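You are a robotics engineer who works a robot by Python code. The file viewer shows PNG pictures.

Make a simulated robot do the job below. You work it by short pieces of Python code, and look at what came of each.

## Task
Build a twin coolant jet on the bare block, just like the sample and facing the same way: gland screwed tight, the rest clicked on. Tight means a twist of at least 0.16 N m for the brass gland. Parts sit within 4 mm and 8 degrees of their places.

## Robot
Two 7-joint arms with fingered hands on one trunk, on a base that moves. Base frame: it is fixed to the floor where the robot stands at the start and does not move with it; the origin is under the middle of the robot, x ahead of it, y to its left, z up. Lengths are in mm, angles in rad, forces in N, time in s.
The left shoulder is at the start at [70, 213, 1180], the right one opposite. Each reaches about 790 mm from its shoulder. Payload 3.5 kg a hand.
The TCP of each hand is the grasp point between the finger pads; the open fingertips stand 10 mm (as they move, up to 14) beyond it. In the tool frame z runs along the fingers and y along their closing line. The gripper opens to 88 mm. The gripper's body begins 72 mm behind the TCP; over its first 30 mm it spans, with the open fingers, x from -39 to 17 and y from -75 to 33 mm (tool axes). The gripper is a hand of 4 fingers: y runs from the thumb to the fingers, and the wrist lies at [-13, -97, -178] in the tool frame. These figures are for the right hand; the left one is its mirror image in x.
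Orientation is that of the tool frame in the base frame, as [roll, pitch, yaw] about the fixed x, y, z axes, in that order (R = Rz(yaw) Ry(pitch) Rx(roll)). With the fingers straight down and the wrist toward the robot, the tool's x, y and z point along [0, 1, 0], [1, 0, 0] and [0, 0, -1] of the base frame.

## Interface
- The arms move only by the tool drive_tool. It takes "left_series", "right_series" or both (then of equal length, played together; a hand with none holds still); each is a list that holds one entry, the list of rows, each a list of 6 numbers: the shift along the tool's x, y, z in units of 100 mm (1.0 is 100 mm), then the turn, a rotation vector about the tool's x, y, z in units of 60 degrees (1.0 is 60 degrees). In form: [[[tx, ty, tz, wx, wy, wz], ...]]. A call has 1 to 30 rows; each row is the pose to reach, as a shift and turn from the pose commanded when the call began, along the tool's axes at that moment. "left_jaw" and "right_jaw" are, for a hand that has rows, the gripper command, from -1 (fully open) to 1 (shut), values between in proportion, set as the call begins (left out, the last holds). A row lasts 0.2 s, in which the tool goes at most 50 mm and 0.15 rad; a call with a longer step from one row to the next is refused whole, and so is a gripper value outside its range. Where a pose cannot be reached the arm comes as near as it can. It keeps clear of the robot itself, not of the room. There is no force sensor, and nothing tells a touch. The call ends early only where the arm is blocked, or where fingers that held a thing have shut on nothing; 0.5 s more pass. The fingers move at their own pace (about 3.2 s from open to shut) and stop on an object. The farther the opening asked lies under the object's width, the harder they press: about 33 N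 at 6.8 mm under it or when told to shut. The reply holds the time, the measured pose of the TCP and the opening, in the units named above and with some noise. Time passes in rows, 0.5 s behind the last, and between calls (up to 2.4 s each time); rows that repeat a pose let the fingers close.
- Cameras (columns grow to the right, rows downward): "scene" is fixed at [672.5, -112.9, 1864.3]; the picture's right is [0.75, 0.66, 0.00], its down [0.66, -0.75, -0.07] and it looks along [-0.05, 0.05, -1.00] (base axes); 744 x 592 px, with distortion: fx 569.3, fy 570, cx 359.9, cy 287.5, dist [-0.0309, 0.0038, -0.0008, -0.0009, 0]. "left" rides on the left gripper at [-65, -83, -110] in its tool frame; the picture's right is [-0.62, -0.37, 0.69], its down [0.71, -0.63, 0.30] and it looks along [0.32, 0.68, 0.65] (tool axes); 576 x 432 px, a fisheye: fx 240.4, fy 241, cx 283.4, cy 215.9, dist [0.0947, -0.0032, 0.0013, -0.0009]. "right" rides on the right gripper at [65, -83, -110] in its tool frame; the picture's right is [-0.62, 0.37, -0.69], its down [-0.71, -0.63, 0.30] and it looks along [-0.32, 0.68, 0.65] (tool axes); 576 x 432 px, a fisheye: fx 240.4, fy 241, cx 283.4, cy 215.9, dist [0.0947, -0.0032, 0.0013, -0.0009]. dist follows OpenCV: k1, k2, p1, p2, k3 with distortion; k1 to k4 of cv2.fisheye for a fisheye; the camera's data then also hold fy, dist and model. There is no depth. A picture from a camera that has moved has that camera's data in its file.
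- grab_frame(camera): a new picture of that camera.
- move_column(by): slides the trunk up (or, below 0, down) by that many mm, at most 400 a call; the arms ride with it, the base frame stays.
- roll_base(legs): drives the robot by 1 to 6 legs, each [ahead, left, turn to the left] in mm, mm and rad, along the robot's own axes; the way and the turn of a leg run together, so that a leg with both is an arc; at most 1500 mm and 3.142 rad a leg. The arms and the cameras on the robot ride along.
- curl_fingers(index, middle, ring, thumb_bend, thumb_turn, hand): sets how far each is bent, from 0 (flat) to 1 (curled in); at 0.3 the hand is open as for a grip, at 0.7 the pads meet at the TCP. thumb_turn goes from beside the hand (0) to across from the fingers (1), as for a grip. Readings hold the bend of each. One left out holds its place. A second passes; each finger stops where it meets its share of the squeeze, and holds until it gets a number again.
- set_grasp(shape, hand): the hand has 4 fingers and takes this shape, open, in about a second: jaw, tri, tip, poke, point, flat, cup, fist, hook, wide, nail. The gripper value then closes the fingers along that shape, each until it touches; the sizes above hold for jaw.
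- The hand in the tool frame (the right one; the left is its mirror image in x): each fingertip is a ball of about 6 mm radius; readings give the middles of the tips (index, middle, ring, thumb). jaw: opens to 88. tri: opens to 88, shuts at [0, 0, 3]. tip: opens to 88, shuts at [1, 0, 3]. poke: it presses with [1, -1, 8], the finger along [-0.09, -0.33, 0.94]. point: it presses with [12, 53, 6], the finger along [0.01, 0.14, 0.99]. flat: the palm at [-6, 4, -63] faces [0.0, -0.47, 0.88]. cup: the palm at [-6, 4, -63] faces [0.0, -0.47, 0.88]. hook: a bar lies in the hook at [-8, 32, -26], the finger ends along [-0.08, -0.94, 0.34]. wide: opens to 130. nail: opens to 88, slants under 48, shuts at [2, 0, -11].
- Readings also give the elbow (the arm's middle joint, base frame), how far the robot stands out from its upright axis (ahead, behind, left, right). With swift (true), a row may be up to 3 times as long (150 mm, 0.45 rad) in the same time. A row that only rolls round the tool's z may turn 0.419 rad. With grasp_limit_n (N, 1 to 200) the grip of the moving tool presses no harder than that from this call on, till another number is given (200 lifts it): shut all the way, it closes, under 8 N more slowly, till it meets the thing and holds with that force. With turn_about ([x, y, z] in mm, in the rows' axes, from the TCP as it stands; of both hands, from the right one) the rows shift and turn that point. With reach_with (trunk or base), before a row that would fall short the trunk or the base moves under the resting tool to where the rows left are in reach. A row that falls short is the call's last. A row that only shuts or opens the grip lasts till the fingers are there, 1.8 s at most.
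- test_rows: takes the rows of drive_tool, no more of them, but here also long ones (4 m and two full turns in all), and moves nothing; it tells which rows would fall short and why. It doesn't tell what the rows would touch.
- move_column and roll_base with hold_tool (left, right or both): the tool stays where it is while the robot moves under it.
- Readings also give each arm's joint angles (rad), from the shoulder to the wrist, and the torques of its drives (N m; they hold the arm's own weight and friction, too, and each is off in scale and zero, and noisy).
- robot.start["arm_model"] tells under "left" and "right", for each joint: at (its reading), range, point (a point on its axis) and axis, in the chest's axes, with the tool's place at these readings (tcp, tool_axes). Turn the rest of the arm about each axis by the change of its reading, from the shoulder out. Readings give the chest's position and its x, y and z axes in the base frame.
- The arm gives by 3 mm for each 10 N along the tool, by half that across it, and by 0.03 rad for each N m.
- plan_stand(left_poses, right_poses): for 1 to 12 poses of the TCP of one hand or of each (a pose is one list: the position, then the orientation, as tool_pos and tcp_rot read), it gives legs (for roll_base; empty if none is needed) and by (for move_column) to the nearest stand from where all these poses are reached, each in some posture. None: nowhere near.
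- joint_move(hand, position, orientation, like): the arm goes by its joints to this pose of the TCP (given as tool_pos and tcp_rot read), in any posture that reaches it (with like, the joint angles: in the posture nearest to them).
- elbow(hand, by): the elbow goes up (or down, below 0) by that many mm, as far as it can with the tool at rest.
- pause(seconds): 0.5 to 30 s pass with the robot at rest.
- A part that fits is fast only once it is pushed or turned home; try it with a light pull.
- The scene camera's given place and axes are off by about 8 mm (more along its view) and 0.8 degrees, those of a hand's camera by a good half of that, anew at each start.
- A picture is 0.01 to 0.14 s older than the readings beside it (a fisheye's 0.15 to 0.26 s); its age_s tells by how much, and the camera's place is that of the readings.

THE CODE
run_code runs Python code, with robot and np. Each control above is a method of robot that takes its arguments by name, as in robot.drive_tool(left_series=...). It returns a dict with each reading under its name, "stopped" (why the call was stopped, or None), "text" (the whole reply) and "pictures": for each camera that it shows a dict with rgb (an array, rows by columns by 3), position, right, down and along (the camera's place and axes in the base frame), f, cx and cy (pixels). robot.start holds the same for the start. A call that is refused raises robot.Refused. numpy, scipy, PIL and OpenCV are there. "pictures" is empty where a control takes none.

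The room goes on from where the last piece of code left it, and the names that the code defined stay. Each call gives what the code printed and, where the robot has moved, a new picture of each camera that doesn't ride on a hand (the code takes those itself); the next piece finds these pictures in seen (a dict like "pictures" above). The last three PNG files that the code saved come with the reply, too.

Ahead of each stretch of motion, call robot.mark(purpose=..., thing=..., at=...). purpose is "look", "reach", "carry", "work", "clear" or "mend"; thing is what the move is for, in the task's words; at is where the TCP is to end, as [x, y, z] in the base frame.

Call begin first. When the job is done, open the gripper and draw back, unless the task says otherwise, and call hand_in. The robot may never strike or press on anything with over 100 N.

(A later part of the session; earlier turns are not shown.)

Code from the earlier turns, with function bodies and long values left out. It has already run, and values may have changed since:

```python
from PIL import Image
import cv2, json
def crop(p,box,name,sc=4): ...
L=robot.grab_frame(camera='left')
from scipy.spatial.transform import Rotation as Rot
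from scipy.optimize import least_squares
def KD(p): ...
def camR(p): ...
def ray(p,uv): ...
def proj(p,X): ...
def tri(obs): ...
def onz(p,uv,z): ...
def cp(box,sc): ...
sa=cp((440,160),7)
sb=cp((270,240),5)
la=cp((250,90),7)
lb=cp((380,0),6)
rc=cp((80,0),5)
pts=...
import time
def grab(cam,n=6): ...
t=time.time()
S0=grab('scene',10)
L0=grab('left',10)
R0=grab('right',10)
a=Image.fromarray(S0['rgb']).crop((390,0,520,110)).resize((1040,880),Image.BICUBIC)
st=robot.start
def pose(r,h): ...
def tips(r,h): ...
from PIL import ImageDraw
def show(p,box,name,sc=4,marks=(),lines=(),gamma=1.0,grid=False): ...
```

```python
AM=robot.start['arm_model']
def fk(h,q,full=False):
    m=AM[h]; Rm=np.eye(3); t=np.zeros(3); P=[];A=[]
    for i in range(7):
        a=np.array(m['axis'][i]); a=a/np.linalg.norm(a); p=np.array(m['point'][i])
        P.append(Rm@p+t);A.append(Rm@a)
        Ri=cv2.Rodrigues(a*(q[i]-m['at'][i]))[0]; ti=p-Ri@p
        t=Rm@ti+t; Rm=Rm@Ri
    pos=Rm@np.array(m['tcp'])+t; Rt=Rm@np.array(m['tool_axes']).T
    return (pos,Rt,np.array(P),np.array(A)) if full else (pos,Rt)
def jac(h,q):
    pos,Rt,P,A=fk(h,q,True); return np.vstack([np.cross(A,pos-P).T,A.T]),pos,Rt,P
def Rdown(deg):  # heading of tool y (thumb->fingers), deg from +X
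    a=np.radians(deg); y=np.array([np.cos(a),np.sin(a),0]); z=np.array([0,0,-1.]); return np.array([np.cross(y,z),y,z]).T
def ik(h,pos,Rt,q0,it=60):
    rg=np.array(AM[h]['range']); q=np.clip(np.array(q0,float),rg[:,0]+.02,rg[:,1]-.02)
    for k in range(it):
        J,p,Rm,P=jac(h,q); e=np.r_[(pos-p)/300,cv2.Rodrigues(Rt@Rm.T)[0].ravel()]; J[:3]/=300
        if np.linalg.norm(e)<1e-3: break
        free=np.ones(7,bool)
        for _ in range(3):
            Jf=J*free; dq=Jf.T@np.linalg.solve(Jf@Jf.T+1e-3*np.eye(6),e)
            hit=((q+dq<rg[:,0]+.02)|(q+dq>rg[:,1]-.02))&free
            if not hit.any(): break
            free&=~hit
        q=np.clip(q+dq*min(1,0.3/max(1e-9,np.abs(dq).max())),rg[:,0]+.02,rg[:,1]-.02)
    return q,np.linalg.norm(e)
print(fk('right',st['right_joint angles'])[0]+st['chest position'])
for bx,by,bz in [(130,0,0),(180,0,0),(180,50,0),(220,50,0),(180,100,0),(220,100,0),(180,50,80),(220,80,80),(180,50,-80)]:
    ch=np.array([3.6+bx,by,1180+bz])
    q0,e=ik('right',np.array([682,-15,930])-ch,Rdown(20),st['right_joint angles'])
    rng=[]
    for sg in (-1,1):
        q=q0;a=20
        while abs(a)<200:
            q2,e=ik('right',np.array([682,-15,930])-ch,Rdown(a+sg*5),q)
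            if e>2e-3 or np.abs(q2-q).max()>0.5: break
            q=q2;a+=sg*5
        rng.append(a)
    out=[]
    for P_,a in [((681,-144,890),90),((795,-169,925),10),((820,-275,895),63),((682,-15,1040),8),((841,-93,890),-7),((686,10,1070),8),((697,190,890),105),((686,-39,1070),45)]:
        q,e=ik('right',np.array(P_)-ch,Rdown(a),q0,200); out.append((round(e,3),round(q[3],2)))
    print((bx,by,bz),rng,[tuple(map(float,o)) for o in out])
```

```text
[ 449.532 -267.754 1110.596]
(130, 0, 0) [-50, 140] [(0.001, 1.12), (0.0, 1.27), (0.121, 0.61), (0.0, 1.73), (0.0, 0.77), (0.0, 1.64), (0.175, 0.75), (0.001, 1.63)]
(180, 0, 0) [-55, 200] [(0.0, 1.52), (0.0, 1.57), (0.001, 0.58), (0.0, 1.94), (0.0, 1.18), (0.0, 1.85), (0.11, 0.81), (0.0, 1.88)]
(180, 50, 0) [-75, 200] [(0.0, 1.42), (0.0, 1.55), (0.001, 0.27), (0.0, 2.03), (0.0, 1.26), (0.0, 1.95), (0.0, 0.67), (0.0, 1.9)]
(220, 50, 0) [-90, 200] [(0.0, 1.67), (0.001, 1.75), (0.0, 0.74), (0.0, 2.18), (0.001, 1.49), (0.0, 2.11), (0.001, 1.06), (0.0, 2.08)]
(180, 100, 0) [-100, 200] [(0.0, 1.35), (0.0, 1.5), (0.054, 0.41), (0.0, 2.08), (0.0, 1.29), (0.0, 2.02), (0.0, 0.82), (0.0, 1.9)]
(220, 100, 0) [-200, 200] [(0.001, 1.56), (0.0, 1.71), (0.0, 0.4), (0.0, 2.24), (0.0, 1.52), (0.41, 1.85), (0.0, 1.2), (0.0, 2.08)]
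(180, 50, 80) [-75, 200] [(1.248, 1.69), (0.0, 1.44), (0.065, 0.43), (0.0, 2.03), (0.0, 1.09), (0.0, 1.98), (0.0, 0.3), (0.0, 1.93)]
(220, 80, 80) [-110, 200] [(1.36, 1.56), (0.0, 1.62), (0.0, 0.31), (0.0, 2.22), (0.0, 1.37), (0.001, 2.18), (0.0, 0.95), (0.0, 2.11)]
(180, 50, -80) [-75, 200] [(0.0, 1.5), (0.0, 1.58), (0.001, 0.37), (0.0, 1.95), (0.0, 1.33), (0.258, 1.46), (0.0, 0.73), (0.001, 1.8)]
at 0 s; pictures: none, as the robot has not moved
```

```python
FR={}  # frames
def nominal(h):
    p=L0 if h=='left' else R0; tp,tR=pose(st,h)
    return np.array([-65. if h=='left' else 65.,-83,-110]), tR.T@camR(p)
for h,p in (('left',L0),('right',R0)):
    tp,tR=pose(st,h); print(h,tR.T@(p['position']-tp)); print((tR.T@camR(p)).T)
NOM={h:nominal(h) for h in ('left','right')}
def addframe(name,p,cam,r=None):
    f=dict(p); f['cam']=cam; f['gpos']=np.array(p['position']); f['gR']=camR(p); f['d']=np.zeros(6); f['name']=name
    if cam!='scene': f['tp'],f['tR']=pose(r,cam); f['tips']=np.array(r[cam+'_fingertips']); f['q']=np.array(r[cam+'_joint angles'])
    FR[name]=f; setcam(f); return f
CAL={'scene':np.zeros(6),'left':np.zeros(6),'right':np.zeros(6)}
rv=lambda w:cv2.Rodrigues(np.array(w,float))[0]
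def setcam(f):
    c=CAL[f['cam']]
    if f['cam']=='scene': pos=f['gpos']+c[:3]; M=rv(c[3:])@f['gR']
    else:
        tp=f['tp']+f['d'][:3]; tR=rv(f['d'][3:])@f['tR']; n=NOM[f['cam']]
        f['tpc'],f['tRc']=tp,tR
        pos=tp+tR@(n[0]+c[:3]); M=tR@rv(c[3:])@n[1]
    f['position']=pos; f['right'],f['down'],f['along']=M.T
addframe('S0',S0,'scene');addframe('L0',L0,'left',st);addframe('R0',R0,'right',st)
OBS={}
for k,o in pts.items():
    OBS[k]={}
    for p,uv in o: OBS[k]['S0' if p['model']=='radial' else ('L0' if p['position'][1]>0 else 'R0')]=uv
OBS['board_nearR']={'S0':(226,427),'R0':cp((190,150),4)(296,466)}
OBS['board_nearL']={'S0':(434.5,116),'L0':(402,304)}
TIPOBS=[('R0',0,(288,213.5),1),('R0',1,(299.5,228),1),('R0',2,(313.75,238.5),1),('R0',3,(221,350),3),
('L0',0,cp((150,150),4)(514,219),1),('L0',1,cp((150,150),4)(473,273),1),('L0',2,cp((150,150),4)(416,318),1),('L0',3,cp((150,150),4)(775,732),3),
('S0',('left',0),(465.25,84.5),1),('S0',('left',3),(409.25,31.75),1),('S0',('right',0),(187.75,321),1)]
PT={}
GROUPS=[['blk_nearL','blk_nearR','blk_farL','blk_farR','smp_nearR','smp_farR'],['board_farL','board_farR','board_nearL','board_nearR'],['fanA','fanB'],['Yred','Ywhite']]
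SIGP,SIGR=0.7,0.0015
def BA(verbose=True):
    names=[k for k in OBS if len(OBS[k])>=2]
    for k in names:
        if k not in PT: PT[k]=tri([(FR[f],uv) for f,uv in OBS[k].items()])[0]
    used=sorted({f for k in names for f in OBS[k]}|{t[0] for t in TIPOBS}); hf=[f for f in used if FR[f]['cam']!='scene']
    x0=np.r_[CAL['scene'],CAL['left'],CAL['right'],np.concatenate([FR[f]['d'] for f in hf]),np.concatenate([PT[k] for k in names])]
    per={f:([i for i,k in enumerate(names) if f in OBS[k]],np.array([OBS[k][f] for k in names if f in OBS[k]])) for f in used}
    def res(x,pr=False):
        CAL['scene'],CAL['left'],CAL['right']=x[:6].copy(),x[6:12].copy(),x[12:18].copy()
        for i,f in enumerate(hf): FR[f]['d']=x[18+6*i:24+6*i].copy()
        X=x[18+6*len(hf):].reshape(-1,3); r=[x[:3]/[8,8,14],x[3:6]/.014,x[6:9]/5,x[9:12]/.01,x[12:15]/5,x[15:18]/.01]
        for f in used:
            setcam(FR[f]); i,uv=per[f]
            if len(i):
                e=np.atleast_2d(proj(FR[f],X[i]))-uv; r.append(e.ravel()/FR[f].get('sig',.45))
                if pr: print(f,'rms %.2f'%np.sqrt((e**2).mean()),[(names[j],ee.round(1).tolist()) for j,ee in zip(i,e) if np.abs(ee).max()>1])
        for f in hf: r+= [FR[f]['d'][:3]/FR[f].get('sp',SIGP),FR[f]['d'][3:]/FR[f].get('sr',SIGR)]
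        for f,i,uv,sg in TIPOBS:
            F=FR[f]; Xt=tips(st,i[0])[i[1]] if isinstance(i,tuple) else F['tpc']+F['tRc']@F['tips'][i]
            e=proj(F,Xt)-uv; r.append(e/sg)
            if pr: print(' tip',f,i,e.round(1),end=';')
        for g in GROUPS:
            z=np.array([X[names.index(k),2] for k in g if k in names]); r.append((z-z.mean())/.5)
        return np.concatenate(r)
    sc=np.r_[np.tile([1,1,1,.003,.003,.003],3+len(hf)),np.ones(3*len(names))]
    o=least_squares(res,x0,x_scale=sc,loss='soft_l1',f_scale=1.5); res(o.x,verbose)
    for k,X in zip(names,o.x[18+6*len(hf):].reshape(-1,3)): PT[k]=X
    for f in FR.values(): setcam(f)
    print('\n',CAL)
BA()
for k in PT: print(k,PT[k].round(1))
zt=PT['board_farR'][2]-10
print(onz(FR['S0'],(446,77),zt),onz(FR['S0'],(105,588),zt))
```

```text
left [ -66.453  -81.035 -110.957]
[[-0.621 -0.367  0.692]
 [ 0.714 -0.63   0.306]
 [ 0.324  0.684  0.653]]
right [  66.617  -83.55  -107.951]
[[-0.62   0.369 -0.692]
 [-0.714 -0.631  0.303]
 [-0.325  0.683  0.655]]
L0 rms 0.30 [('board_nearL', [-1.2, -0.1])]
R0 rms 0.26 []
S0 rms 0.35 [('board_nearL', [-2.2, -0.0])]
 tip R0 0 [0.3 0.4]; tip R0 1 [-0. -2.]; tip R0 2 [-1.   0.4]; tip R0 3 [ 2.  -1.6]; tip L0 0 [0.1 0.4]; tip L0 1 [-0.1  0. ]; tip L0 2 [ 0.3 -0.2]; tip L0 3 [ 0.4 -1.8]; tip S0 ('left', 0) [-0.  -0.6]; tip S0 ('left', 3) [ 0.5 -0.1]; tip S0 ('right', 0) [-1.4  0.6];
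 {'scene': array([ 3.13 ,  2.745, -5.768, -0.008, -0.002,  0.012]), 'left': array([ 5.268,  4.192,  0.474,  0.007,  0.006, -0.001]), 'right': array([-2.627, 11.287,  1.26 ,  0.002, -0.001, -0.003])}
stud [689.6 -14.9 915.1]
glandtop [ 690.  -145.8  896.4]
hosetop [ 804.2 -170.3  935.1]
Yred [ 808.5 -267.1  904. ]
Ywhite [ 851.9 -288.7  904. ]
whitetip [702.  191.4 906.8]
fanA [851.2 -75.5 904.1]
fanB [ 847.4 -110.7  904.3]
blk_nearL [650.8  23.6 896.8]
blk_nearR [664.  -62.4 896.9]
blk_farR [728.8 -52.8 897. ]
blk_farL [715.8  32.8 897.3]
smp_nearR [725.9 129.9 896.9]
smp_farR [791.9 139.  897. ]
peg1 [ 672.8 -240.3  863.8]
peg2 [ 702.8 -307.1  864.2]
smp_white [ 755.9  153.5 1087.6]
smp_fanA [ 745.5  218.4 1087.5]
smp_fanB [ 751.7  182.6 1087. ]
board_farL [854.7 302.4 857.3]
board_farR [ 950.9 -349.4  857.2]
board_nearR [ 619.3 -401.7  857.2]
board_nearL [520.5 252.5 857.1]
[489.261 327.939 847.172] [ 650.063 -753.388  847.172]
at 0 s; pictures: none, as the robot has not moved
```

```python
robot.mark(purpose='reach',thing='brass gland',at=[690,-146,880])
r=robot.roll_base(legs=[[205,0,0]])
print(r['text']); print(r['pictures'].keys())
r1=r
```

```text
t: 2.2
left_tool_pos: [717.6, 210.6, 1149.9]
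left_tcp_rot: [-3.136, 0.0, 1.572]
left_finger_gap: 87.7
left_shape: jaw
left_bend: [0.3, 0.3, 0.3, 0.3, 0.97]
left_fingertips: [[-4.8, 48.8, 2.0], [9.1, 49.6, 3.1], [22.8, 49.9, -0.4], [-0.5, -50.2, 2.0]]
left_joint angles: [2.847, 0.41, 0.433, 1.906, 0.618, -0.307, -0.265]
left_joint torques: [9.91, -1.7, 2.79, -4.77, -0.28, 0.42, 0.07]
left_elbow: [366.7, 318.2, 1432.5]
right_tool_pos: [646.2, -266.8, 1107.0]
right_tcp_rot: [-3.137, -0.001, 1.572]
right_finger_gap: 87.6
right_shape: jaw
right_bend: [0.3, 0.3, 0.3, 0.3, 0.97]
right_fingertips: [[5.0, 49.1, 2.3], [-8.6, 50.6, 3.0], [-23.1, 50.2, 0.7], [0.0, -50.4, 0.8]]
right_joint angles: [2.962, -0.169, -0.461, 2.231, -0.449, -0.157, -0.138]
right_joint torques: [7.92, -0.53, -1.71, -3.9, -0.19, 0.47, 0.06]
right_elbow: [338.4, -177.5, 1461.5]
trunk travel left (down, up): [-743.0, 97.0]
robot x, y, heading: [189.0, 0.4, -0.0]
stands out: [588.0, 265.0, 390.0, 322.0]
chest position: [199.3, 0.1, 1178.7]
chest axes: [[1.0, 0.0009, -0.0042], [-0.0009, 1.0, -0.0002], [0.0042, 0.0002, 1.0]]
dict_keys([])
at 2 s; pictures: scene
```

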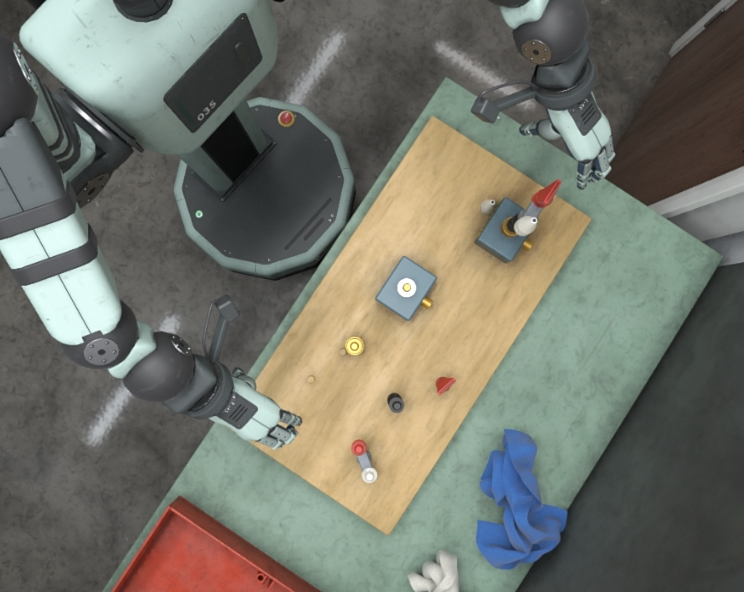

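```python
R1=grab('right');L1=grab('left');S1=grab('scene',2)
for h,p in (('left',L1),('right',R1)):
    tp,tR=pose(r1,h); print(h,p['allpos'][[0,-1]],tR.T@(p['position']-tp), cv2.Rodrigues(tR.T@camR(p)@NOM[h][1].T)[0].ravel())
show(R1,(0,0,576,432),'a.png',2); show(L1,(0,0,576,432),'b.png',2)
```

```text
left [[ 634.9  144.9 1261.2]
 [ 634.9  144.9 1261.2]] [ -65.6    -83.4   -110.835] [-0.001  0.002  0.001]
right [[ 565.7 -203.3 1215.2]
 [ 565.7 -203.3 1215.2]] [  63.705  -80.919 -107.766] [-0.002 -0.001 -0.001]
at 2 s; pictures: a.png, b.png
```

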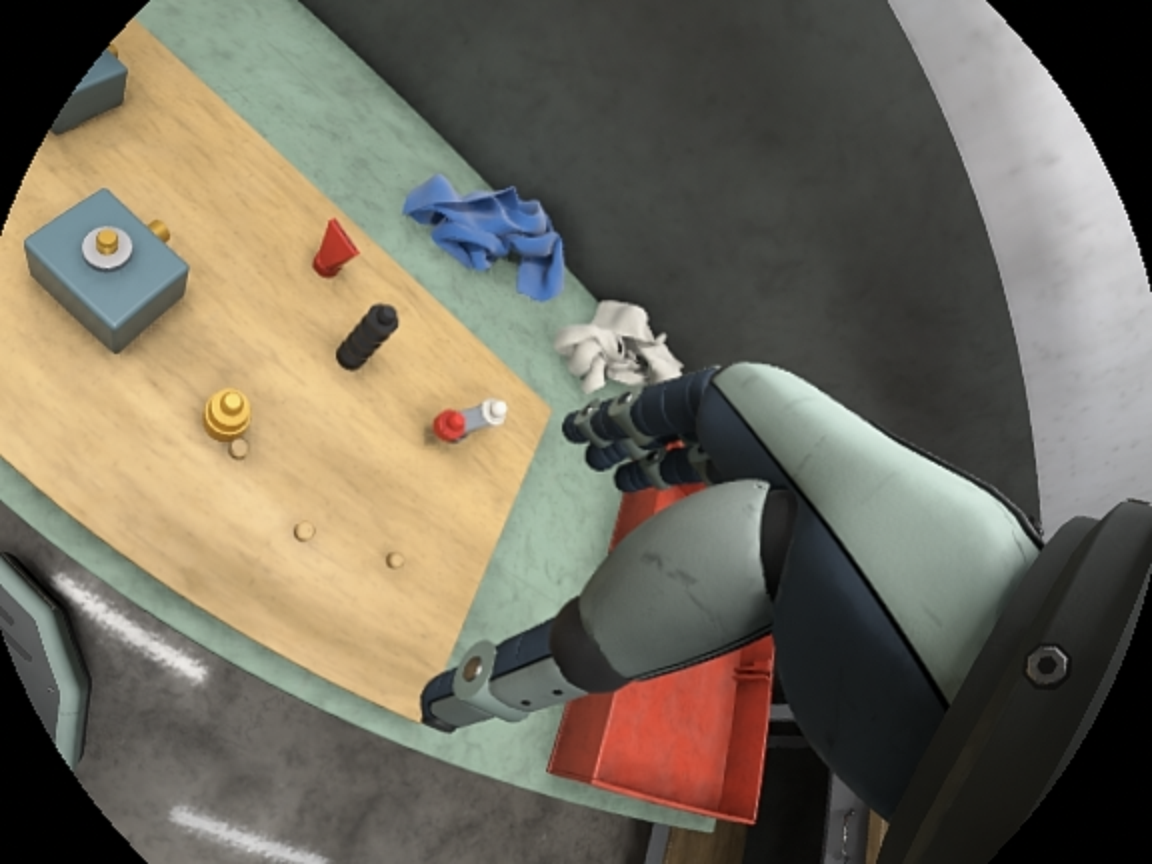

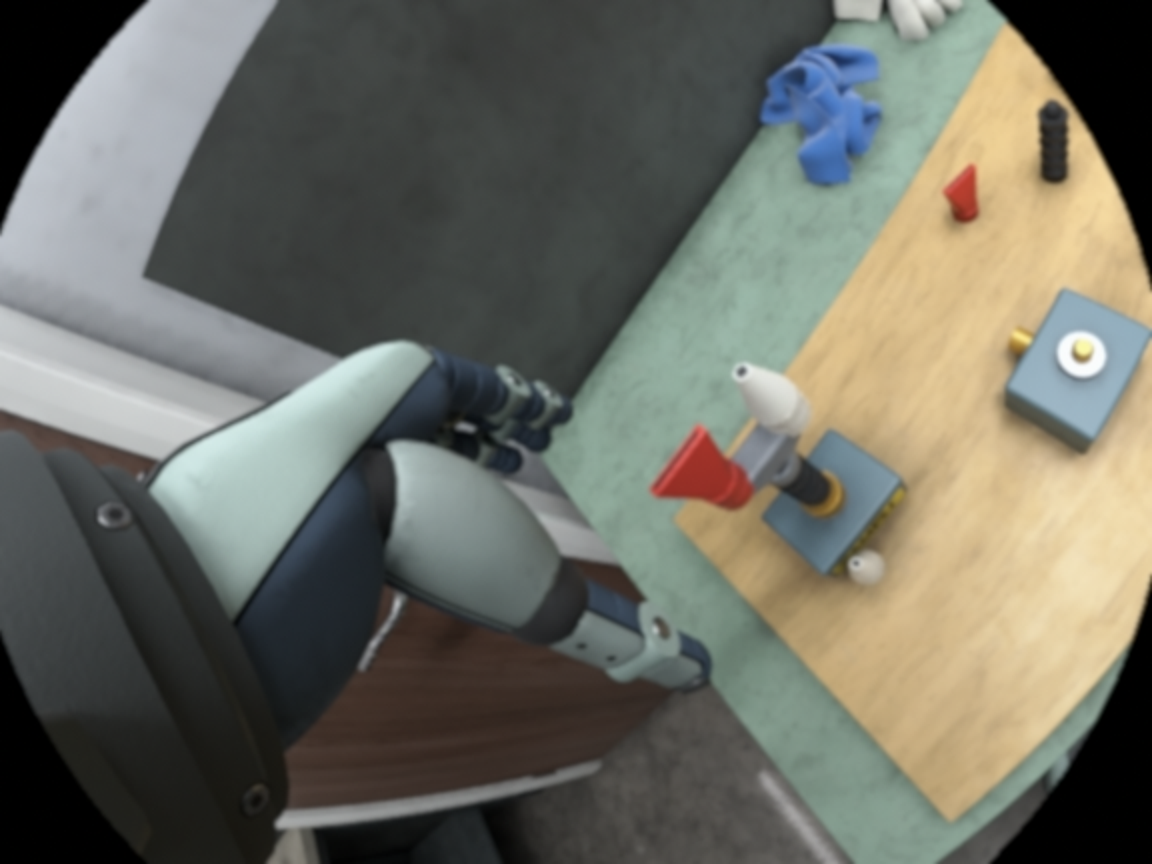

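```python
show(L1,(320,170,460,305),'a.png',8,gamma=.8); show(R1,(5,85,265,240),'b.png',5,gamma=.7); show(L0,(255,100,385,220),'c.png',8,gamma=.7)
```

```text
at 2 s; pictures: a.png, b.png, c.png
```

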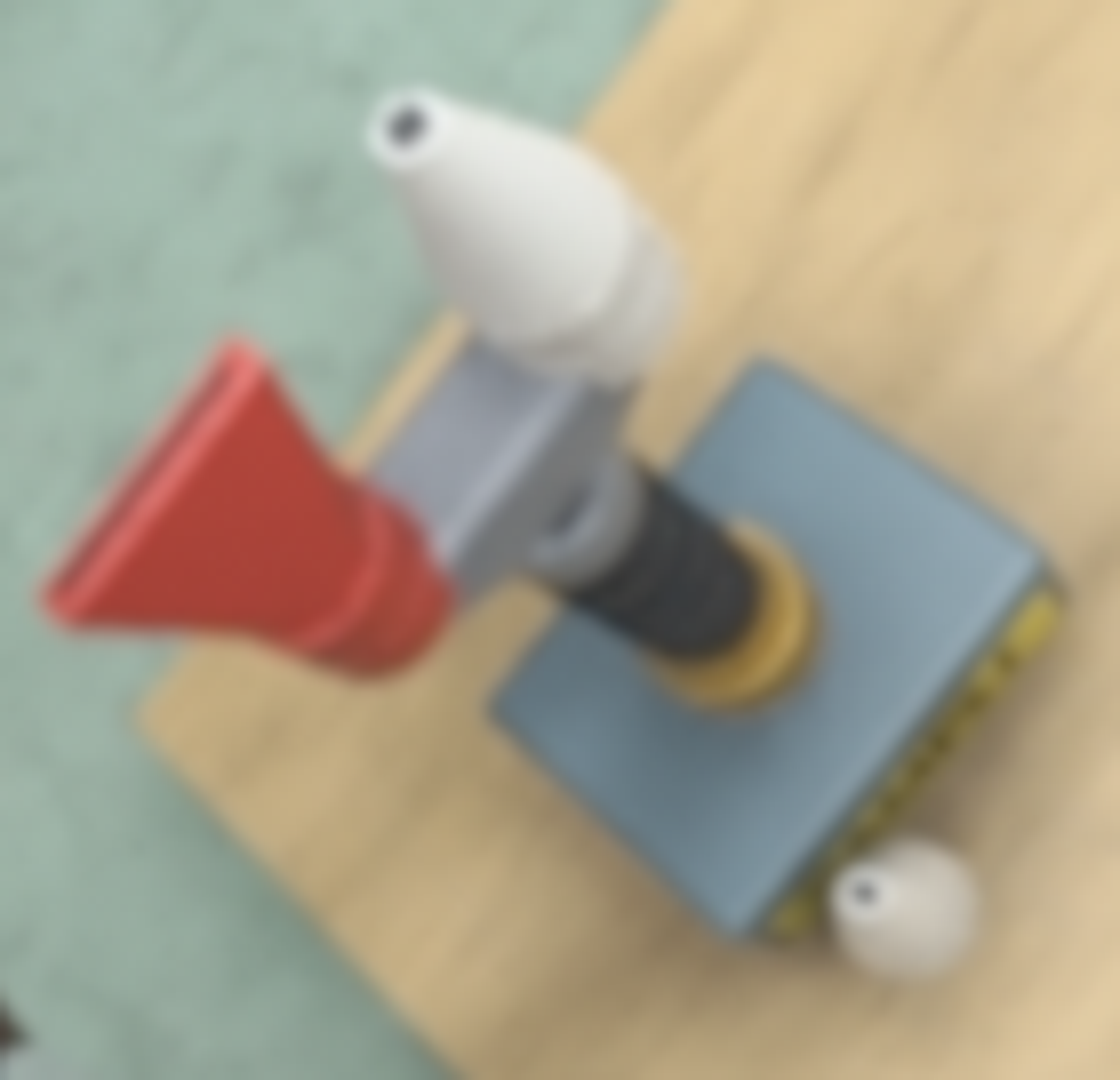

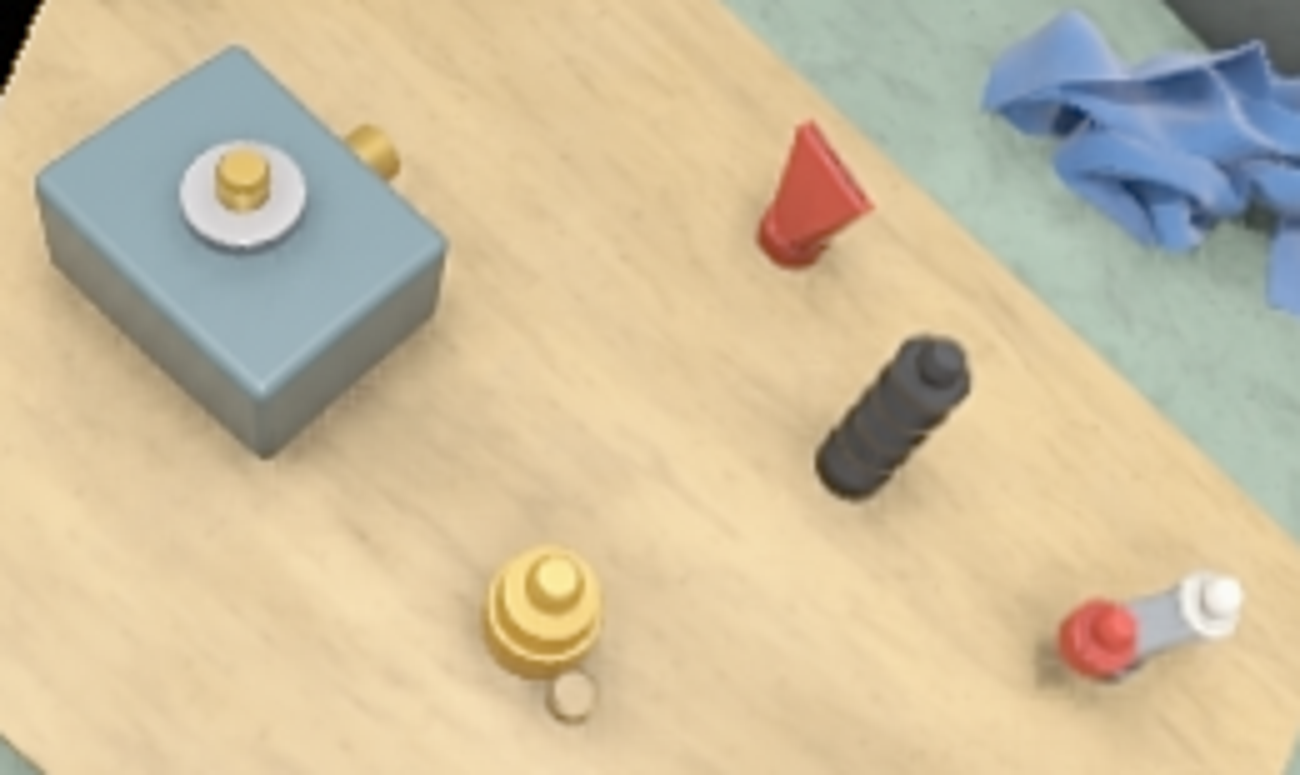

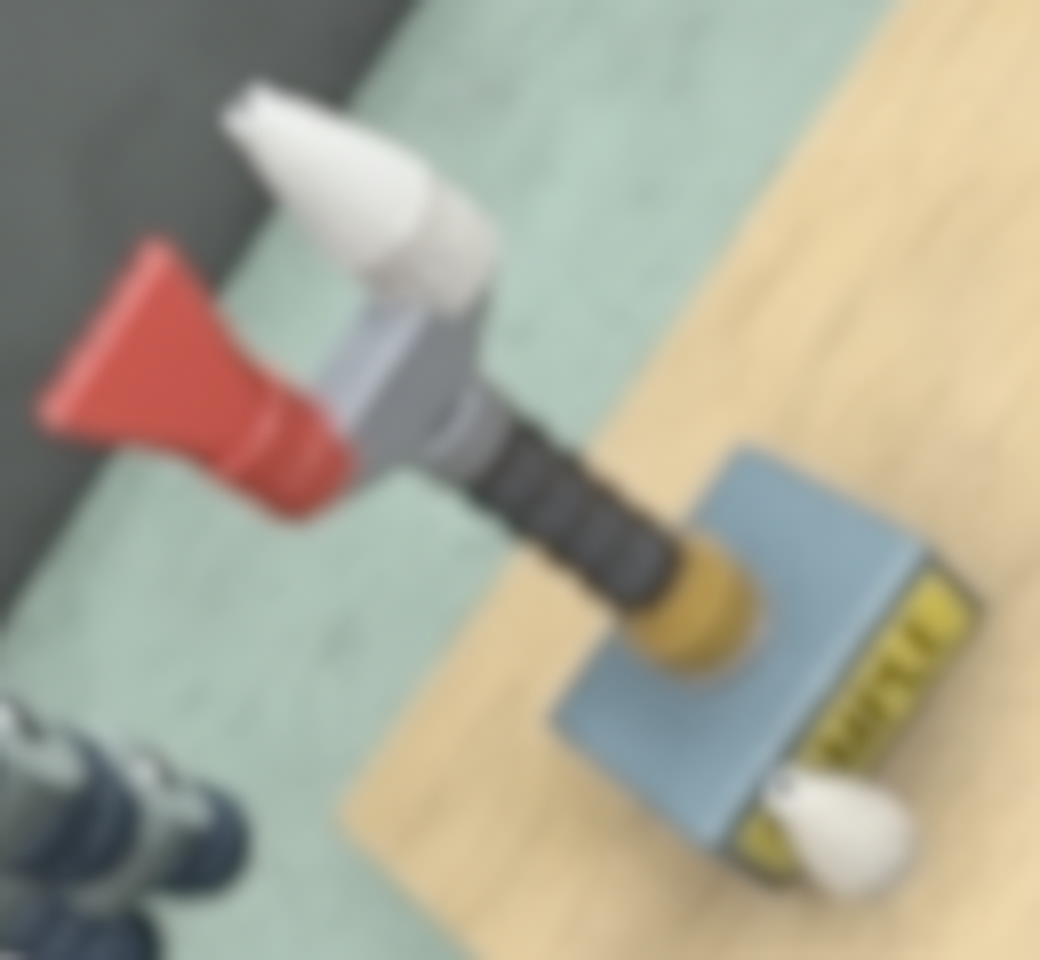

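```python
from scipy.spatial import ConvexHull
from scipy.ndimage import map_coordinates, gaussian_filter
# nominal camera rotation: mean of both hands (mirror)
def addframe(name,p,cam,r=None,inst=None):
    f=dict(p); f['cam']=cam; f['gpos']=np.array(p['position']); f['gR']=camR(p); f['d']=np.zeros(6); f['name']=name
    if cam!='scene':
        tp,tR=pose(r,cam); tR2=f['gR']@NOM[cam][1].T
        U,_,Vt=np.linalg.svd(tR+tR2); tR=U@Vt; tp2=f['gpos']-tR@NOM[cam][0]
        f['tp'],f['tR']=(tp+tp2)/2,tR; f['tips']=np.array(r[cam+'_fingertips']); f['q']=np.array(r[cam+'_joint angles'])
    f['inst']=list(inst or PRESENT); f['r']=r
    FR[name]=f; setcam(f); return f
M=dict(zb=857.2,bx=736.3,by=-49,ba=8.5,bw=336,bl=660,kx=689.8,ky=-14.8,ka=8.5,kw=67,kl=88,kh=40,sx=752.2,sy=177.7,sa=8.5,
 wr=16,wh=4,sr=7,sh=18,gx=690,gy=-145.8,gr1=16,gh1=17,gr2=13.5,gh2=30,nr=6.5,nh=9,hx=804.2,hy=-170.3,hr=12,hh=69,
 yx=830.2,yy=-277.9,ya=63.5,yd=24,yh=38,yc=8,pr=12,ph=12,yt=8,rx=849.3,ry=-93.1,ra=-6.2,rw=18,rt=2.5,rh=48,wx=702,wy=191.4,cr=4.5,ch=48,sya=8.5,sra=8.5,
 p1x=672.8,p1y=-240.3,p2x=702.8,p2y=-307.1,gpr=6.5,gph=7)
AN=np.linspace(0,2*np.pi,32,endpoint=False); CS=np.c_[np.cos(AN),np.sin(AN),0*AN]
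def rev(*rz,y=0): return np.vstack([CS*r+[0,y,z] for r,z in rz])
def rect(a,b,z): return np.array([[a,b,z],[-a,b,z],[-a,-b,z],[a,-b,z]],float)
def nip(m,z,y=0): return rev((m['nr'],z),(m['nr'],z+m['nh']-2.5),(m['nr']-1.7,z+m['nh']),y=y)
def shape(t,m):
    if t=='board': return [np.vstack([rect(m['bw']/2,m['bl']/2,0),rect(m['bw']/2,m['bl']/2,-.1)])]
    if t=='block':
        a,b,h,c=m['kw']/2,m['kl']/2,m['kh'],1.2
        return [np.vstack([rect(a-c,b-c,0),rect(a,b-c,c),rect(a-c,b,c),rect(a,b-c,h-c),rect(a-c,b,h-c),rect(a-c,b-c,h)]),
                rev((m['wr'],h+m['wh']-.5),(m['wr'],h+m['wh'])),rev((m['sr'],h+m['wh']+5),(m['sr'],h+m['sh']-1),(m['sr']-1,h+m['sh']))]
    if t=='gland': return [rev((m['gr1'],0),(m['gr1'],m['gh1'])),rev((m['gr2'],m['gh1']),(m['gr2'],m['gh2'])),nip(m,m['gh2'])]
    if t=='hose': return [rev((m['hr'],0),(m['hr'],m['hh'])),nip(m,m['hh'])]
    if t=='Y':
        z=m['yh']-m['yc']
        return [rev((m['pr'],0),(m['pr'],m['ph'])),np.vstack([rect(m['yt'],10,m['ph']),rect(m['yt'],m['yd']+6,z)])]+[q for sg in (1,-1) for q in (rev((m['pr'],z),(m['pr'],m['yh']),y=sg*m['yd']),nip(m,m['yh'],sg*m['yd']))]
    if t=='red': return [rev((m['pr'],0),(m['pr'],m['ph'])),np.vstack([rev((m['pr']-1,m['ph'])),rect(m['rt'],m['rw'],m['rh'])])]
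    if t=='white': return [rev((m['pr'],0),(m['pr'],m['ph']),(m['cr'],m['ch']))]
    if t=='peg': return [rev((m['gpr'],0),(m['gpr'],m['gph']))]
def Rz(d): a=np.radians(d); return np.array([[np.cos(a),-np.sin(a),0],[np.sin(a),np.cos(a),0],[0,0,1]])
def lev(m,k): return m['zb']+np.cumsum([m['kh']+m['wh'],m['gh2'],m['hh'],m['yh']])[k]
def stand(t,p,a=None): return (t,lambda m,f:(np.array([m[p+'x'],m[p+'y'],m['zb']]),Rz(m[a] if a else 0)))
INST=dict(board=stand('board','b','ba'),block=stand('block','k','ka'),sblock=stand('block','s','sa'),gland=stand('gland','g'),hose=stand('hose','h'),Y=stand('Y','y','ya'),red=stand('red','r','ra'),white=stand('white','w'),
 sg=('gland',lambda m,f:(np.array([m['sx'],m['sy'],lev(m,0)]),Rz(0))),sh=('hose',lambda m,f:(np.array([m['sx'],m['sy'],lev(m,1)]),Rz(0))),
 sY=('Y',lambda m,f:(np.array([m['sx'],m['sy'],lev(m,2)]),Rz(m['sya']))),
 sr=('red',lambda m,f:(np.array([m['sx'],m['sy'],lev(m,3)])+Rz(m['sya'])[:,1]*m['yd'],Rz(m['sra']))),
 sw=('white',lambda m,f:(np.array([m['sx'],m['sy'],lev(m,3)])-Rz(m['sya'])[:,1]*m['yd'],Rz(0))))
PRESENT=list(INST)
def pieces(n,m,f):
    t,pf=INST[n]; p,Rm=pf(m,f); return [P@Rm.T+p for P in shape(t,m)]
def handmask(f):
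    H,W=f['rgb'].shape[:2]; mk=np.zeros((H,W),np.uint8)
    if f['cam']!='scene':
        yy,xx=np.mgrid[:H,:W]; mk[np.hypot(xx-283.4,yy-215.9)>294]=1
        if f['cam']=='right': poly=[(350,178),(385,176),(576,250),(576,432),(380,432),(380,325),(300,352),(270,315),(300,265),(335,240)]; b=[(355,198),(355,215),(352,232),(290,322)]
        else: poly=[(222,170),(190,165),(0,210),(0,432),(190,432),(185,295),(272,327),(300,290),(275,250),(240,222)]; b=[(220,187),(220,205),(222,224),(283,303)]
        cv2.fillPoly(mk,[np.array(poly)],1)
        T=proj(f,f['tpc']+f['tips']@f['tRc'].T)
        for i in range(4): cv2.line(mk,b[i],tuple(int(v) for v in T[i]),1,44 if i==3 else 26)
    for poly in f.get('masks',[]): cv2.fillPoly(mk,[np.array(poly,np.int32)],1)
    mk[:4]=1;mk[-4:]=1;mk[:,:4]=1;mk[:,-4:]=1
    return mk
def samples(f,names=None):
    C=f['position']; allp=[(n,k,P) for n in f['inst'] for k,P in enumerate(pieces(n,M,f))]
    eq=[ConvexHull(P).equations for n,k,P in allp]; mk=handmask(f); H,W=mk.shape; out=[]
    for a,(n,k,P) in enumerate(allp):
        if names and n not in names: continue
        D=P-C; w=np.array([0,0,-1.]) if D[:,2].max()<-30 else D.mean(0)/np.linalg.norm(D.mean(0))
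        if (D@w).min()<=0: continue
        u=np.cross(w,[.6,.8,0]);u/=np.linalg.norm(u);v=np.cross(w,u); g=np.c_[D@u,D@v]/(D@w)[:,None]
        hv=ConvexHull(g).vertices; i=hv;j=np.roll(hv,-1); Dn=D/np.linalg.norm(D,axis=1)[:,None]
        ln=np.linalg.norm(Dn[i]-Dn[j],axis=1)*f['f']; cum=np.r_[0,np.cumsum(ln)]
        s_=np.arange(.3,cum[-1],10 if n=='board' else 2.); e=np.searchsorted(cum,s_)-1; t=(s_-cum[e])/ln[e]; i=i[e];j=j[e]
        X=P[i]*(1-t)[:,None]+P[j]*t[:,None]; ok=((X-C)@f['along'])/np.linalg.norm(X-C,axis=1)>.3
        if n=='board':
            tg=P[j]-P[i]; no=np.cross(tg,[0,0,1]); no*=np.sign((no*(X-P.mean(0))).sum(1))[:,None]; ok&=(no*(C-X)).sum(1)<0
        for b,E in enumerate(eq):
            if b==a or allp[b][0]=='board': continue
            num=-(E[:,:3]@C+E[:,3]-.4); den=(X-C)@E[:,:3].T
            with np.errstate(all='ignore'): tt=num/den
            t0=np.where(den<0,tt,-1e9).max(1); t1=np.where(den>0,tt,1e9).min(1)
            ok&=~((t0<t1)&(t0<(1.3 if INST[allp[b][0]][0]==INST[n][0] and allp[b][0]==n and INST[n][0]!='block' else 1.0)))
        uv=np.atleast_2d(proj(f,X)); tg=P[j]-P[i]; tg=np.atleast_2d(proj(f,X+tg/np.linalg.norm(tg,axis=1)[:,None]*.1))-uv; tg/=np.linalg.norm(tg,axis=1)[:,None]
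        ok&=(uv[:,0]>0)&(uv[:,0]<W-1)&(uv[:,1]>0)&(uv[:,1]<H-1)
        ok[ok]&=mk[uv[ok,1].round().astype(int),uv[ok,0].round().astype(int)]==0
        if ok.any(): out.append(dict(n=n,k=k,i=i[ok],j=j[ok],t=t[ok],uv=uv[ok],no=np.c_[tg[ok,1],-tg[ok,0]]))
    return out
def measure(f,rad=3,names=None):
    out=[]; img=f['img']; s_=np.arange(-rad-1,rad+1.01,.125)
    for S in samples(f,names):
        tg=np.c_[-S['no'][:,1],S['no'][:,0]]; prof=0
        for o in (-.7,0,.7):
            q=S['uv'][:,None]+S['no'][:,None]*s_[None,:,None]+o*tg[:,None]
            prof=prof+np.stack([map_coordinates(img[...,c],[q[...,1],q[...,0]],order=1,mode='nearest') for c in range(3)],-1)/3
        gr=gaussian_filter(prof,(0,5,0),order=(0,1,0),mode='nearest')*8
        lum=gr.mean(-1,keepdims=True); gr=np.linalg.norm(gr-.55*lum,axis=-1)[:,8:-8]
        b=gr.argmax(1); ok=(b>0)&(b<gr.shape[1]-1)&(gr.max(1)>5)
        if ok.sum()>1:
            S2={k:(v[ok] if isinstance(v,np.ndarray) else v) for k,v in S.items()}; S2['m']=S2['uv']+S2['no']*s_[8:-8][b[ok]][:,None]; out.append(S2)
    f['E']=out
def eres(f):
    if not f['E']: return np.zeros(0)
    pc={n:pieces(n,M,f) for n in {S['n'] for S in f['E']}}
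    X=np.vstack([pc[S['n']][S['k']][S['i']]*(1-S['t'])[:,None]+pc[S['n']][S['k']][S['j']]*S['t'][:,None] for S in f['E']])
    return ((proj(f,X)-np.vstack([S['m'] for S in f['E']]))*np.vstack([S['no'] for S in f['E']])).sum(1)
def fit(frames,keys=(),cal=(),rads=(3,2,1.5),poses=True,names=None,prior={},verbose=True):
    F=[FR[n] for n in frames]; hf=[f for f in F if f['cam']!='scene'] if poses else []; keys=list(keys); m0=np.array([M[k] for k in keys],float); ps=np.array([prior.get(k,5.) for k in keys])
    for rad in rads:
        for f in F: setcam(f); measure(f,rad,names)
        x0=np.concatenate([[M[k] for k in keys]]+[CAL[c] for c in cal]+[f['d'] for f in hf]); nk=len(keys)
        sc=np.r_[np.ones(nk),np.tile([1,1,1,.003,.003,.003],len(cal)+len(hf))]
        def res(y):
            x=x0+y*sc; M.update(zip(keys,map(float,x[:nk]))); r=[(x[:nk]-m0)/ps]; o=nk
            for c in cal: CAL[c]=x[o:o+6].copy(); o+=6; r.append(CAL[c]/([8,8,14,.014,.014,.014] if c=='scene' else [6,6,6,.01,.01,.01]))
            for f in hf: f['d']=x[o:o+6].copy(); o+=6; r+=[f['d'][:3]/f.get('sp',SIGP),f['d'][3:]/f.get('sr',SIGR)]
            for f in F:
                setcam(f); e=eres(f); r.append(e/(1+(e/.5)**2)**.25/.6)
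            for fn,i,uv,sg in TIPOBS:
                if FR[fn]['cam'] in cal:
                    G=FR[fn]; setcam(G); Xt=tips(G['r'],i[0])[i[1]] if isinstance(i,tuple) else G['tpc']+G['tRc']@G['tips'][i]; r.append((proj(G,Xt)-uv)/sg)
            return np.concatenate(r)
        y=np.zeros(len(x0))
        for it in range(3):
            r0=res(y); J=np.array([(res(y+1e-3*e_)-r0)/1e-3 for e_ in np.eye(len(y))]).T
            y=y-np.linalg.solve(J.T@J+1e-6*np.eye(len(y)),J.T@r0)*(1 if it else .7)
        res(y)
    for f in FR.values(): setcam(f)
    sd=np.sqrt(np.diag(np.linalg.inv(J.T@J+1e-6*np.eye(len(y)))))*sc
    if verbose:
        for f in F: e=eres(f); print(f['name'],len(e),'mad %.2f'%np.median(np.abs(e)),f['d'][:3].round(1),(f['d'][3:]*1000).round(1))
        for i,c in enumerate(cal): print(c,CAL[c],sd[nk+6*i:nk+6*i+3].round(1))
        print(', '.join('%s %.1f'%(k,M[k])+('±%.1f'%s_ if nk<12 else '') for k,s_ in zip(keys,sd)))
def over(fn,box,name,sc=4,gamma=.8,names=None,marks=()):
    f=FR[fn]; im=show(f,box,None,sc,gamma=gamma,marks=marks); d=ImageDraw.Draw(im)
    for S in samples(f,names):
        for uv in S['uv']:
            x,y=(uv[0]+.5-box[0])*sc,(uv[1]+.5-box[1])*sc; d.ellipse([x-1,y-1,x+1,y+1],fill=(0,255,0) if S['n']!='board' else (255,0,255))
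    if name: im.save(name)
    return im
addframe('S0',S0,'scene',st);addframe('L0',L0,'left',st);addframe('R0',R0,'right',st);addframe('L1',L1,'left',r1);addframe('R1',R1,'right',r1)
t=time.time()
fit(['L1','R1','L0','R0'],rads=(4,3))
ALLK=[k for k in M if k not in ('p1x','p1y','p2x','p2y','gpr','gph')]
fit(['S0','L0','R0','L1','R1'],ALLK,('scene','left','right'),rads=(2.5,1.5))
print(time.time()-t)
over('R1',(5,85,285,240),'a.png',4.5); over('L1',(320,170,460,305),'b.png',6)
```

```text
L1 457 mad 0.37 [-4.5  3.3 -1.5] [-4.1  2.5  0.9]
R1 346 mad 0.41 [-1.2 -0.4 -0.3] [-1.3 -0.8  1.2]
L0 491 mad 0.36 [-1.3  1.4 -0.6] [-1.1  3.3  0.7]
R0 328 mad 0.25 [-0.4 -0.7 -0.8] [-1.   0.  -0.3]

S0 506 mad 0.16 [0. 0. 0.] [0. 0. 0.]
L0 480 mad 0.24 [ 1.   0.3 -0.9] [ 0.5 -0.3  0.5]
R0 313 mad 0.12 [ 0.3 -0.5 -0.4] [ 0.1  0.5 -1.2]
L1 470 mad 0.17 [-2.2  1.3  0.9] [-0.4  0.3 -0.2]
R1 342 mad 0.12 [-1.1 -1.   0.9] [-0.2 -0.8  0.7]
scene [ 4.309  0.648 -5.627 -0.006 -0.002  0.008] [1.3 1.4 1.2]
left [ 5.489  1.732 -0.199  0.002  0.005  0.001] [0.6 0.7 0.7]
right [-1.708  9.624  0.869 -0.005 -0.002  0.001] [0.7 0.7 0.7]
zb 861.3, bx 736.6, by -49.4, ba 8.3, bw 338.7, bl 659.2, kx 691.2, ky -15.4, ka 8.3, kw 68.7, kl 88.8, kh 39.2, sx 754.7, sy 175.8, sa 8.3, wr 15.8, wh 6.3, sr 7.3, sh 14.8, gx 691.2, gy -146.9, gr1 15.7, gh1 15.6, gr2 12.2, gh2 28.2, nr 6.6, nh 9.3, hx 805.1, hy -171.1, hr 11.7, hh 68.5, yx 830.8, yy -278.6, ya 63.4, yd 24.1, yh 38.7, yc 11.5, pr 12.1, ph 14.1, yt 9.6, rx 850.0, ry -94.3, ra -6.7, rw 18.7, rt 2.6, rh 45.0, wx 704.5, wy 190.3, cr 4.7, ch 44.2, sya 7.7, sra 8.9
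3.938976287841797
at 2 s; pictures: a.png, b.png
```

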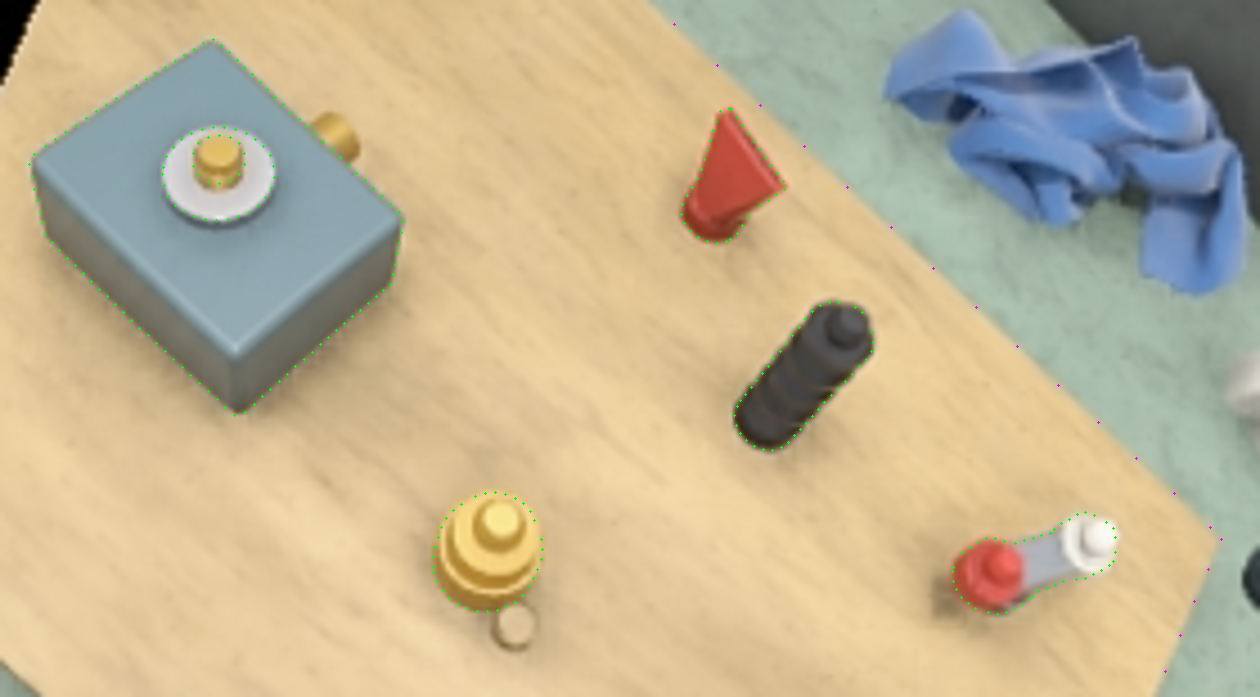

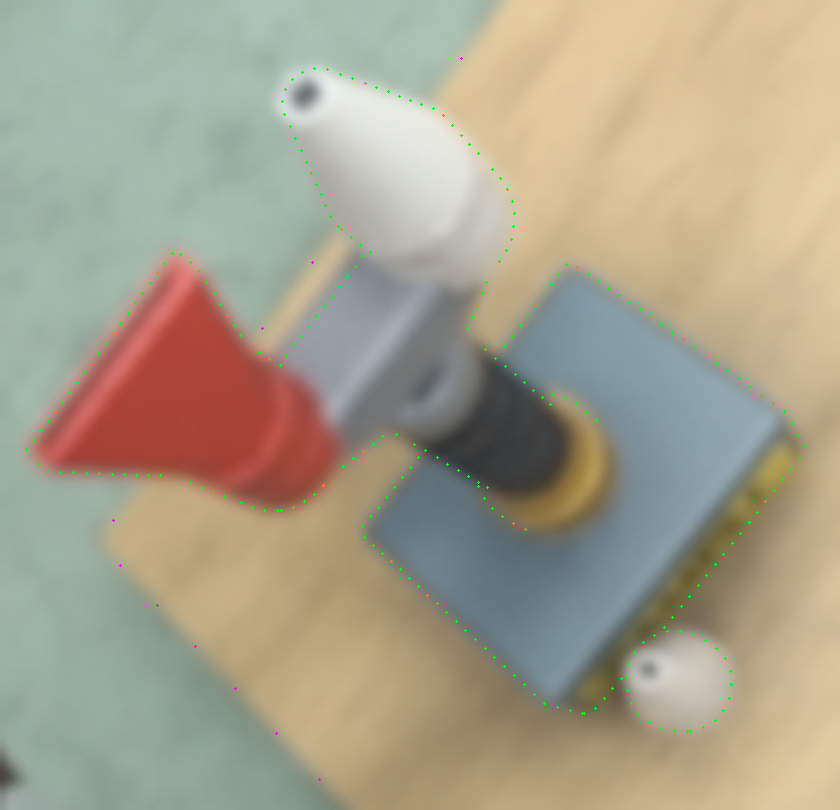

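```python
from scipy.spatial.transform import Slerp
CMD={'right':[FR['R1']['tpc'].copy(),FR['R1']['tRc'].copy()],'left':[FR['L1']['tp'].copy(),FR['L1']['tRc'].copy()]}
lg=lambda Rm:Rot.from_matrix(Rm).as_rotvec()
def rows_of(h,poses):
    p0,R0_=CMD[h]; return [[*map(float,R0_.T@(np.array(p)-p0)/100),*map(float,lg(R0_.T@Rm)/(np.pi/3))] for p,Rm in poses]
def path(h,wps,v=40,w=.135,n=None,blend=0.12,start=None):
    W=[tuple(start or CMD[h])]+[(np.array(p,float),Rm) for p,Rm in wps]
    d=[max(np.linalg.norm(b[0]-a[0])/v,np.linalg.norm(lg(a[1].T@b[1]))/w,1e-3) for a,b in zip(W,W[1:])]
    T=np.r_[0,np.cumsum(d)]; sl=Slerp(T,Rot.from_matrix([x[1] for x in W])); P=np.array([x[0] for x in W])
    n=n or int(np.ceil(T[-1]+1.4)); wt=np.ones(n)
    if n>=4: wt[[0,-1]]=.45; wt[[1,-2]]=.85
    s_=np.clip(np.cumsum(wt)/wt.sum()*T[-1],0,T[-1]); out=[]
    for x in s_:
        b=min(blend*T[-1],x,T[-1]-x); xs=np.linspace(x-b,x+b,21)
        out.append((np.array([np.interp(xs,T,P[:,k]).mean() for k in range(3)]),sl(x).as_matrix()))
    return out
jaw=lambda g:float(np.clip(1-g/44,-1,1))
LOG=[]
def head(Rm): return np.degrees(np.arctan2(Rm[1,1],Rm[0,1]))
def rep(r,h):
    p,Rm=pose(r,h); print(h,'t',r['t'],'stop',r['stopped'],'pos',p,'err',(p-CMD[h][0]).round(1),'rerr',(lg(Rm@CMD[h][1].T)*1000).round(0),'head %.1f'%head(Rm),'gap',r[h+'_finger_gap'])
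    print('  tips',r[h+'_fingertips'],'\n  q',r[h+'_joint angles'],'tau',r[h+'_joint torques'],'chest',r['chest position'])
def drive(right=None,left=None,rg=None,lgp=None,quiet=False,**kw):
    global last
    a={}
    for h,ps,g in (('right',right,rg),('left',left,lgp)):
        if ps is not None:
            a[h+'_series']=[rows_of(h,ps)]
            if g is not None: a[h+'_jaw']=jaw(g)
    r=robot.drive_tool(**a,**kw); last=r
    for h,ps in (('right',right),('left',left)):
        if ps is not None:
            CMD[h]=[np.array(ps[-1][0],float),ps[-1][1].copy()]
            if not quiet: rep(r,h)
    LOG.append(({k:v for k,v in r.items() if k!='pictures'},{h:[x.copy() for x in CMD[h]] for h in CMD}))
    extra=[l for l in r['text'].split('\n') if l.split(':')[0] not in r]
    if extra: print(extra)
    return r
def test(h,ps):
    r=robot.test_rows(**{h+'_series':[rows_of(h,ps)]}); print(r['text'])
K=np.array([M['kx'],M['ky'],0]); G=np.array([M['gx'],M['gy'],0]); Z=np.array([0,0,1.])
test('right',[(G+975*Z,Rdown(90)),(G+878*Z,Rdown(90)),(G+960*Z,Rdown(100)),(K+960*Z,Rdown(140)),(K+925*Z,Rdown(140))]+[(K+922*Z,Rdown(a)) for a in range(120,-81,-20)])
test('right',[(G+975*Z,Rdown(90)),(K+960*Z,Rdown(120))]+[(K+922*Z,Rdown(a)) for a in range(120,201,10)])
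```

```text
right hand would fall short: row 16 (row 16: the arm would meet the robot's body; short by 1.0 mm and 0.349 rad; no clear posture reaches the last pose from here; it does with the base 71.0 mm ahead and 71.0 to the left; it does with the tool turned by [0.262, 0.052, 0.0] rad about the base axes; with reach_with the robot looks for a place from which the rows are in reach)
right fingertips at the last pose, as now bent (base frame): [[703.0, -62.0, 921.0], [689.0, -66.0, 920.0], [676.0, -68.0, 923.0], [681.0, 34.0, 922.0]]
right hand would fall short: row 10, 11 (row 10: the arm would meet the robot's body; short by 1.0 mm and 1.92 rad; another posture of the arm reaches the last pose; with reach_with the robot looks for a place from which the rows are in reach)
right fingertips at the last pose, as now bent (base frame): [[645.0, -36.0, 921.0], [640.0, -24.0, 920.0], [635.0, -10.0, 923.0], [737.0, 2.0, 922.0]]
at 2 s; pictures: scene
```

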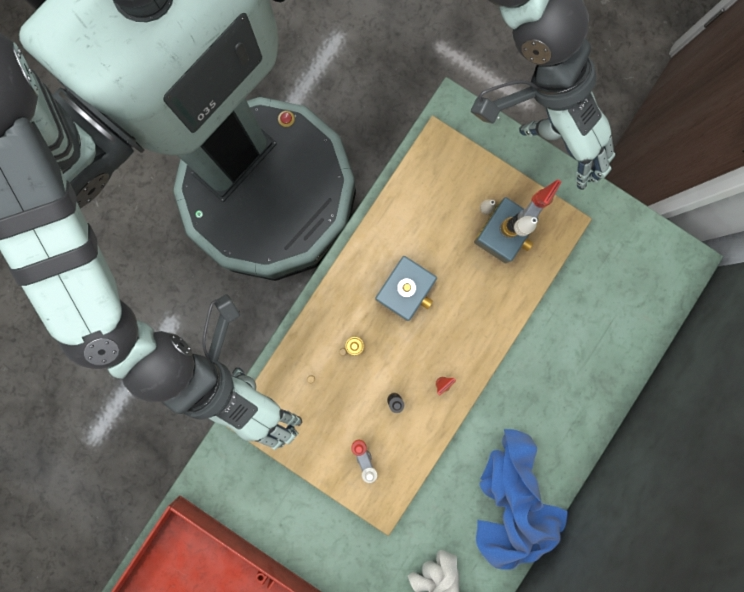

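```python
robot.mark(purpose='reach',thing='brass gland',at=[691,-147,878])
r=robot.set_grasp(shape='tri',hand='right'); rep(r,'right'); rep(r,'left'); print(r['right_bend'])
addframe('R2',grab('right',4),'right',r)
r=drive(right=path('right',[(G+950*Z,Rdown(90))]),rg=56); rep(r,'left')
print(r['pictures'].keys())
addframe('R3',grab('right'),'right',r); addframe('L3',grab('left',4),'left',r)
fit(['R2','R3'],rads=(5,3,2))
over('R3',(0,0,576,432),'a.png',2)
```

```text
right t 3.1 stop None pos [ 645.1 -267.1 1108.3] err [-1.1  1.3  1.4] rerr [-0. -0. -2.] head 0.0 gap 86.5
  tips [[6.8, 49.1, 1.6], [-7.5, 49.1, 3.2], [-21.3, -5.7, -42.2], [0.0, -50.4, 0.8]] 
  q [2.965, -0.169, -0.461, 2.234, -0.45, -0.157, -0.14] tau [7.35, -0.05, -1.23, -4.34, -0.18, 0.49, 0.12] chest [195.2, -1.3, 1178.9]
left t 3.1 stop None pos [ 715.3  210.2 1150.4] err [-2.1 -0.1  0. ] rerr [-0. -5.  2.] head 0.1 gap 87.7
  tips [[-4.8, 48.8, 2.0], [9.1, 49.6, 3.1], [22.8, 49.9, -0.4], [-0.5, -50.2, 2.0]] 
  q [2.847, 0.41, 0.433, 1.908, 0.616, -0.304, -0.264] tau [9.13, -1.74, 2.78, -5.13, -0.37, 0.36, 0.02] chest [195.2, -1.3, 1178.9]
[0.31, 0.3, 0.92, 0.3, 0.97]
right t 7.0 stop None pos [ 688.9 -146.3  950.8] err [-2.3  0.6  0.8] rerr [ 2.  4. -4.] head 89.8 gap 57.6
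  tips [[6.5, 33.7, 4.0], [-6.4, 33.6, 2.8], [-20.9, -5.6, -46.7], [0.0, -34.5, 2.5]] 
  q [2.217, 0.084, -0.211, 1.587, -0.923, -0.546, -1.229] tau [14.73, -0.67, 0.02, -2.67, -0.73, 0.23, 0.08] chest [197.7, -0.7, 1180.3]
left t 7.0 stop None pos [ 715.8  210.5 1150.5] err [-1.6  0.2  0.1] rerr [-0. -5.  2.] head 0.1 gap 87.7
  tips [[-4.8, 48.8, 2.0], [9.1, 49.6, 3.1], [22.8, 49.9, -0.4], [-0.5, -50.2, 2.0]] 
  q [2.85, 0.412, 0.433, 1.911, 0.618, -0.305, -0.264] tau [9.08, -2.58, 2.9, -5.0, -0.38, 0.35, 0.02] chest [197.7, -0.7, 1180.3]
dict_keys([])
R2 349 mad 0.13 [ 1.6 -0.5 -1.1] [-0.4  0.2 -0.3]
R3 542 mad 0.25 [ 2.3  1.9 -1.5] [-2.1 -0.1  1.6]
at 7 s; pictures: scene, a.png
```

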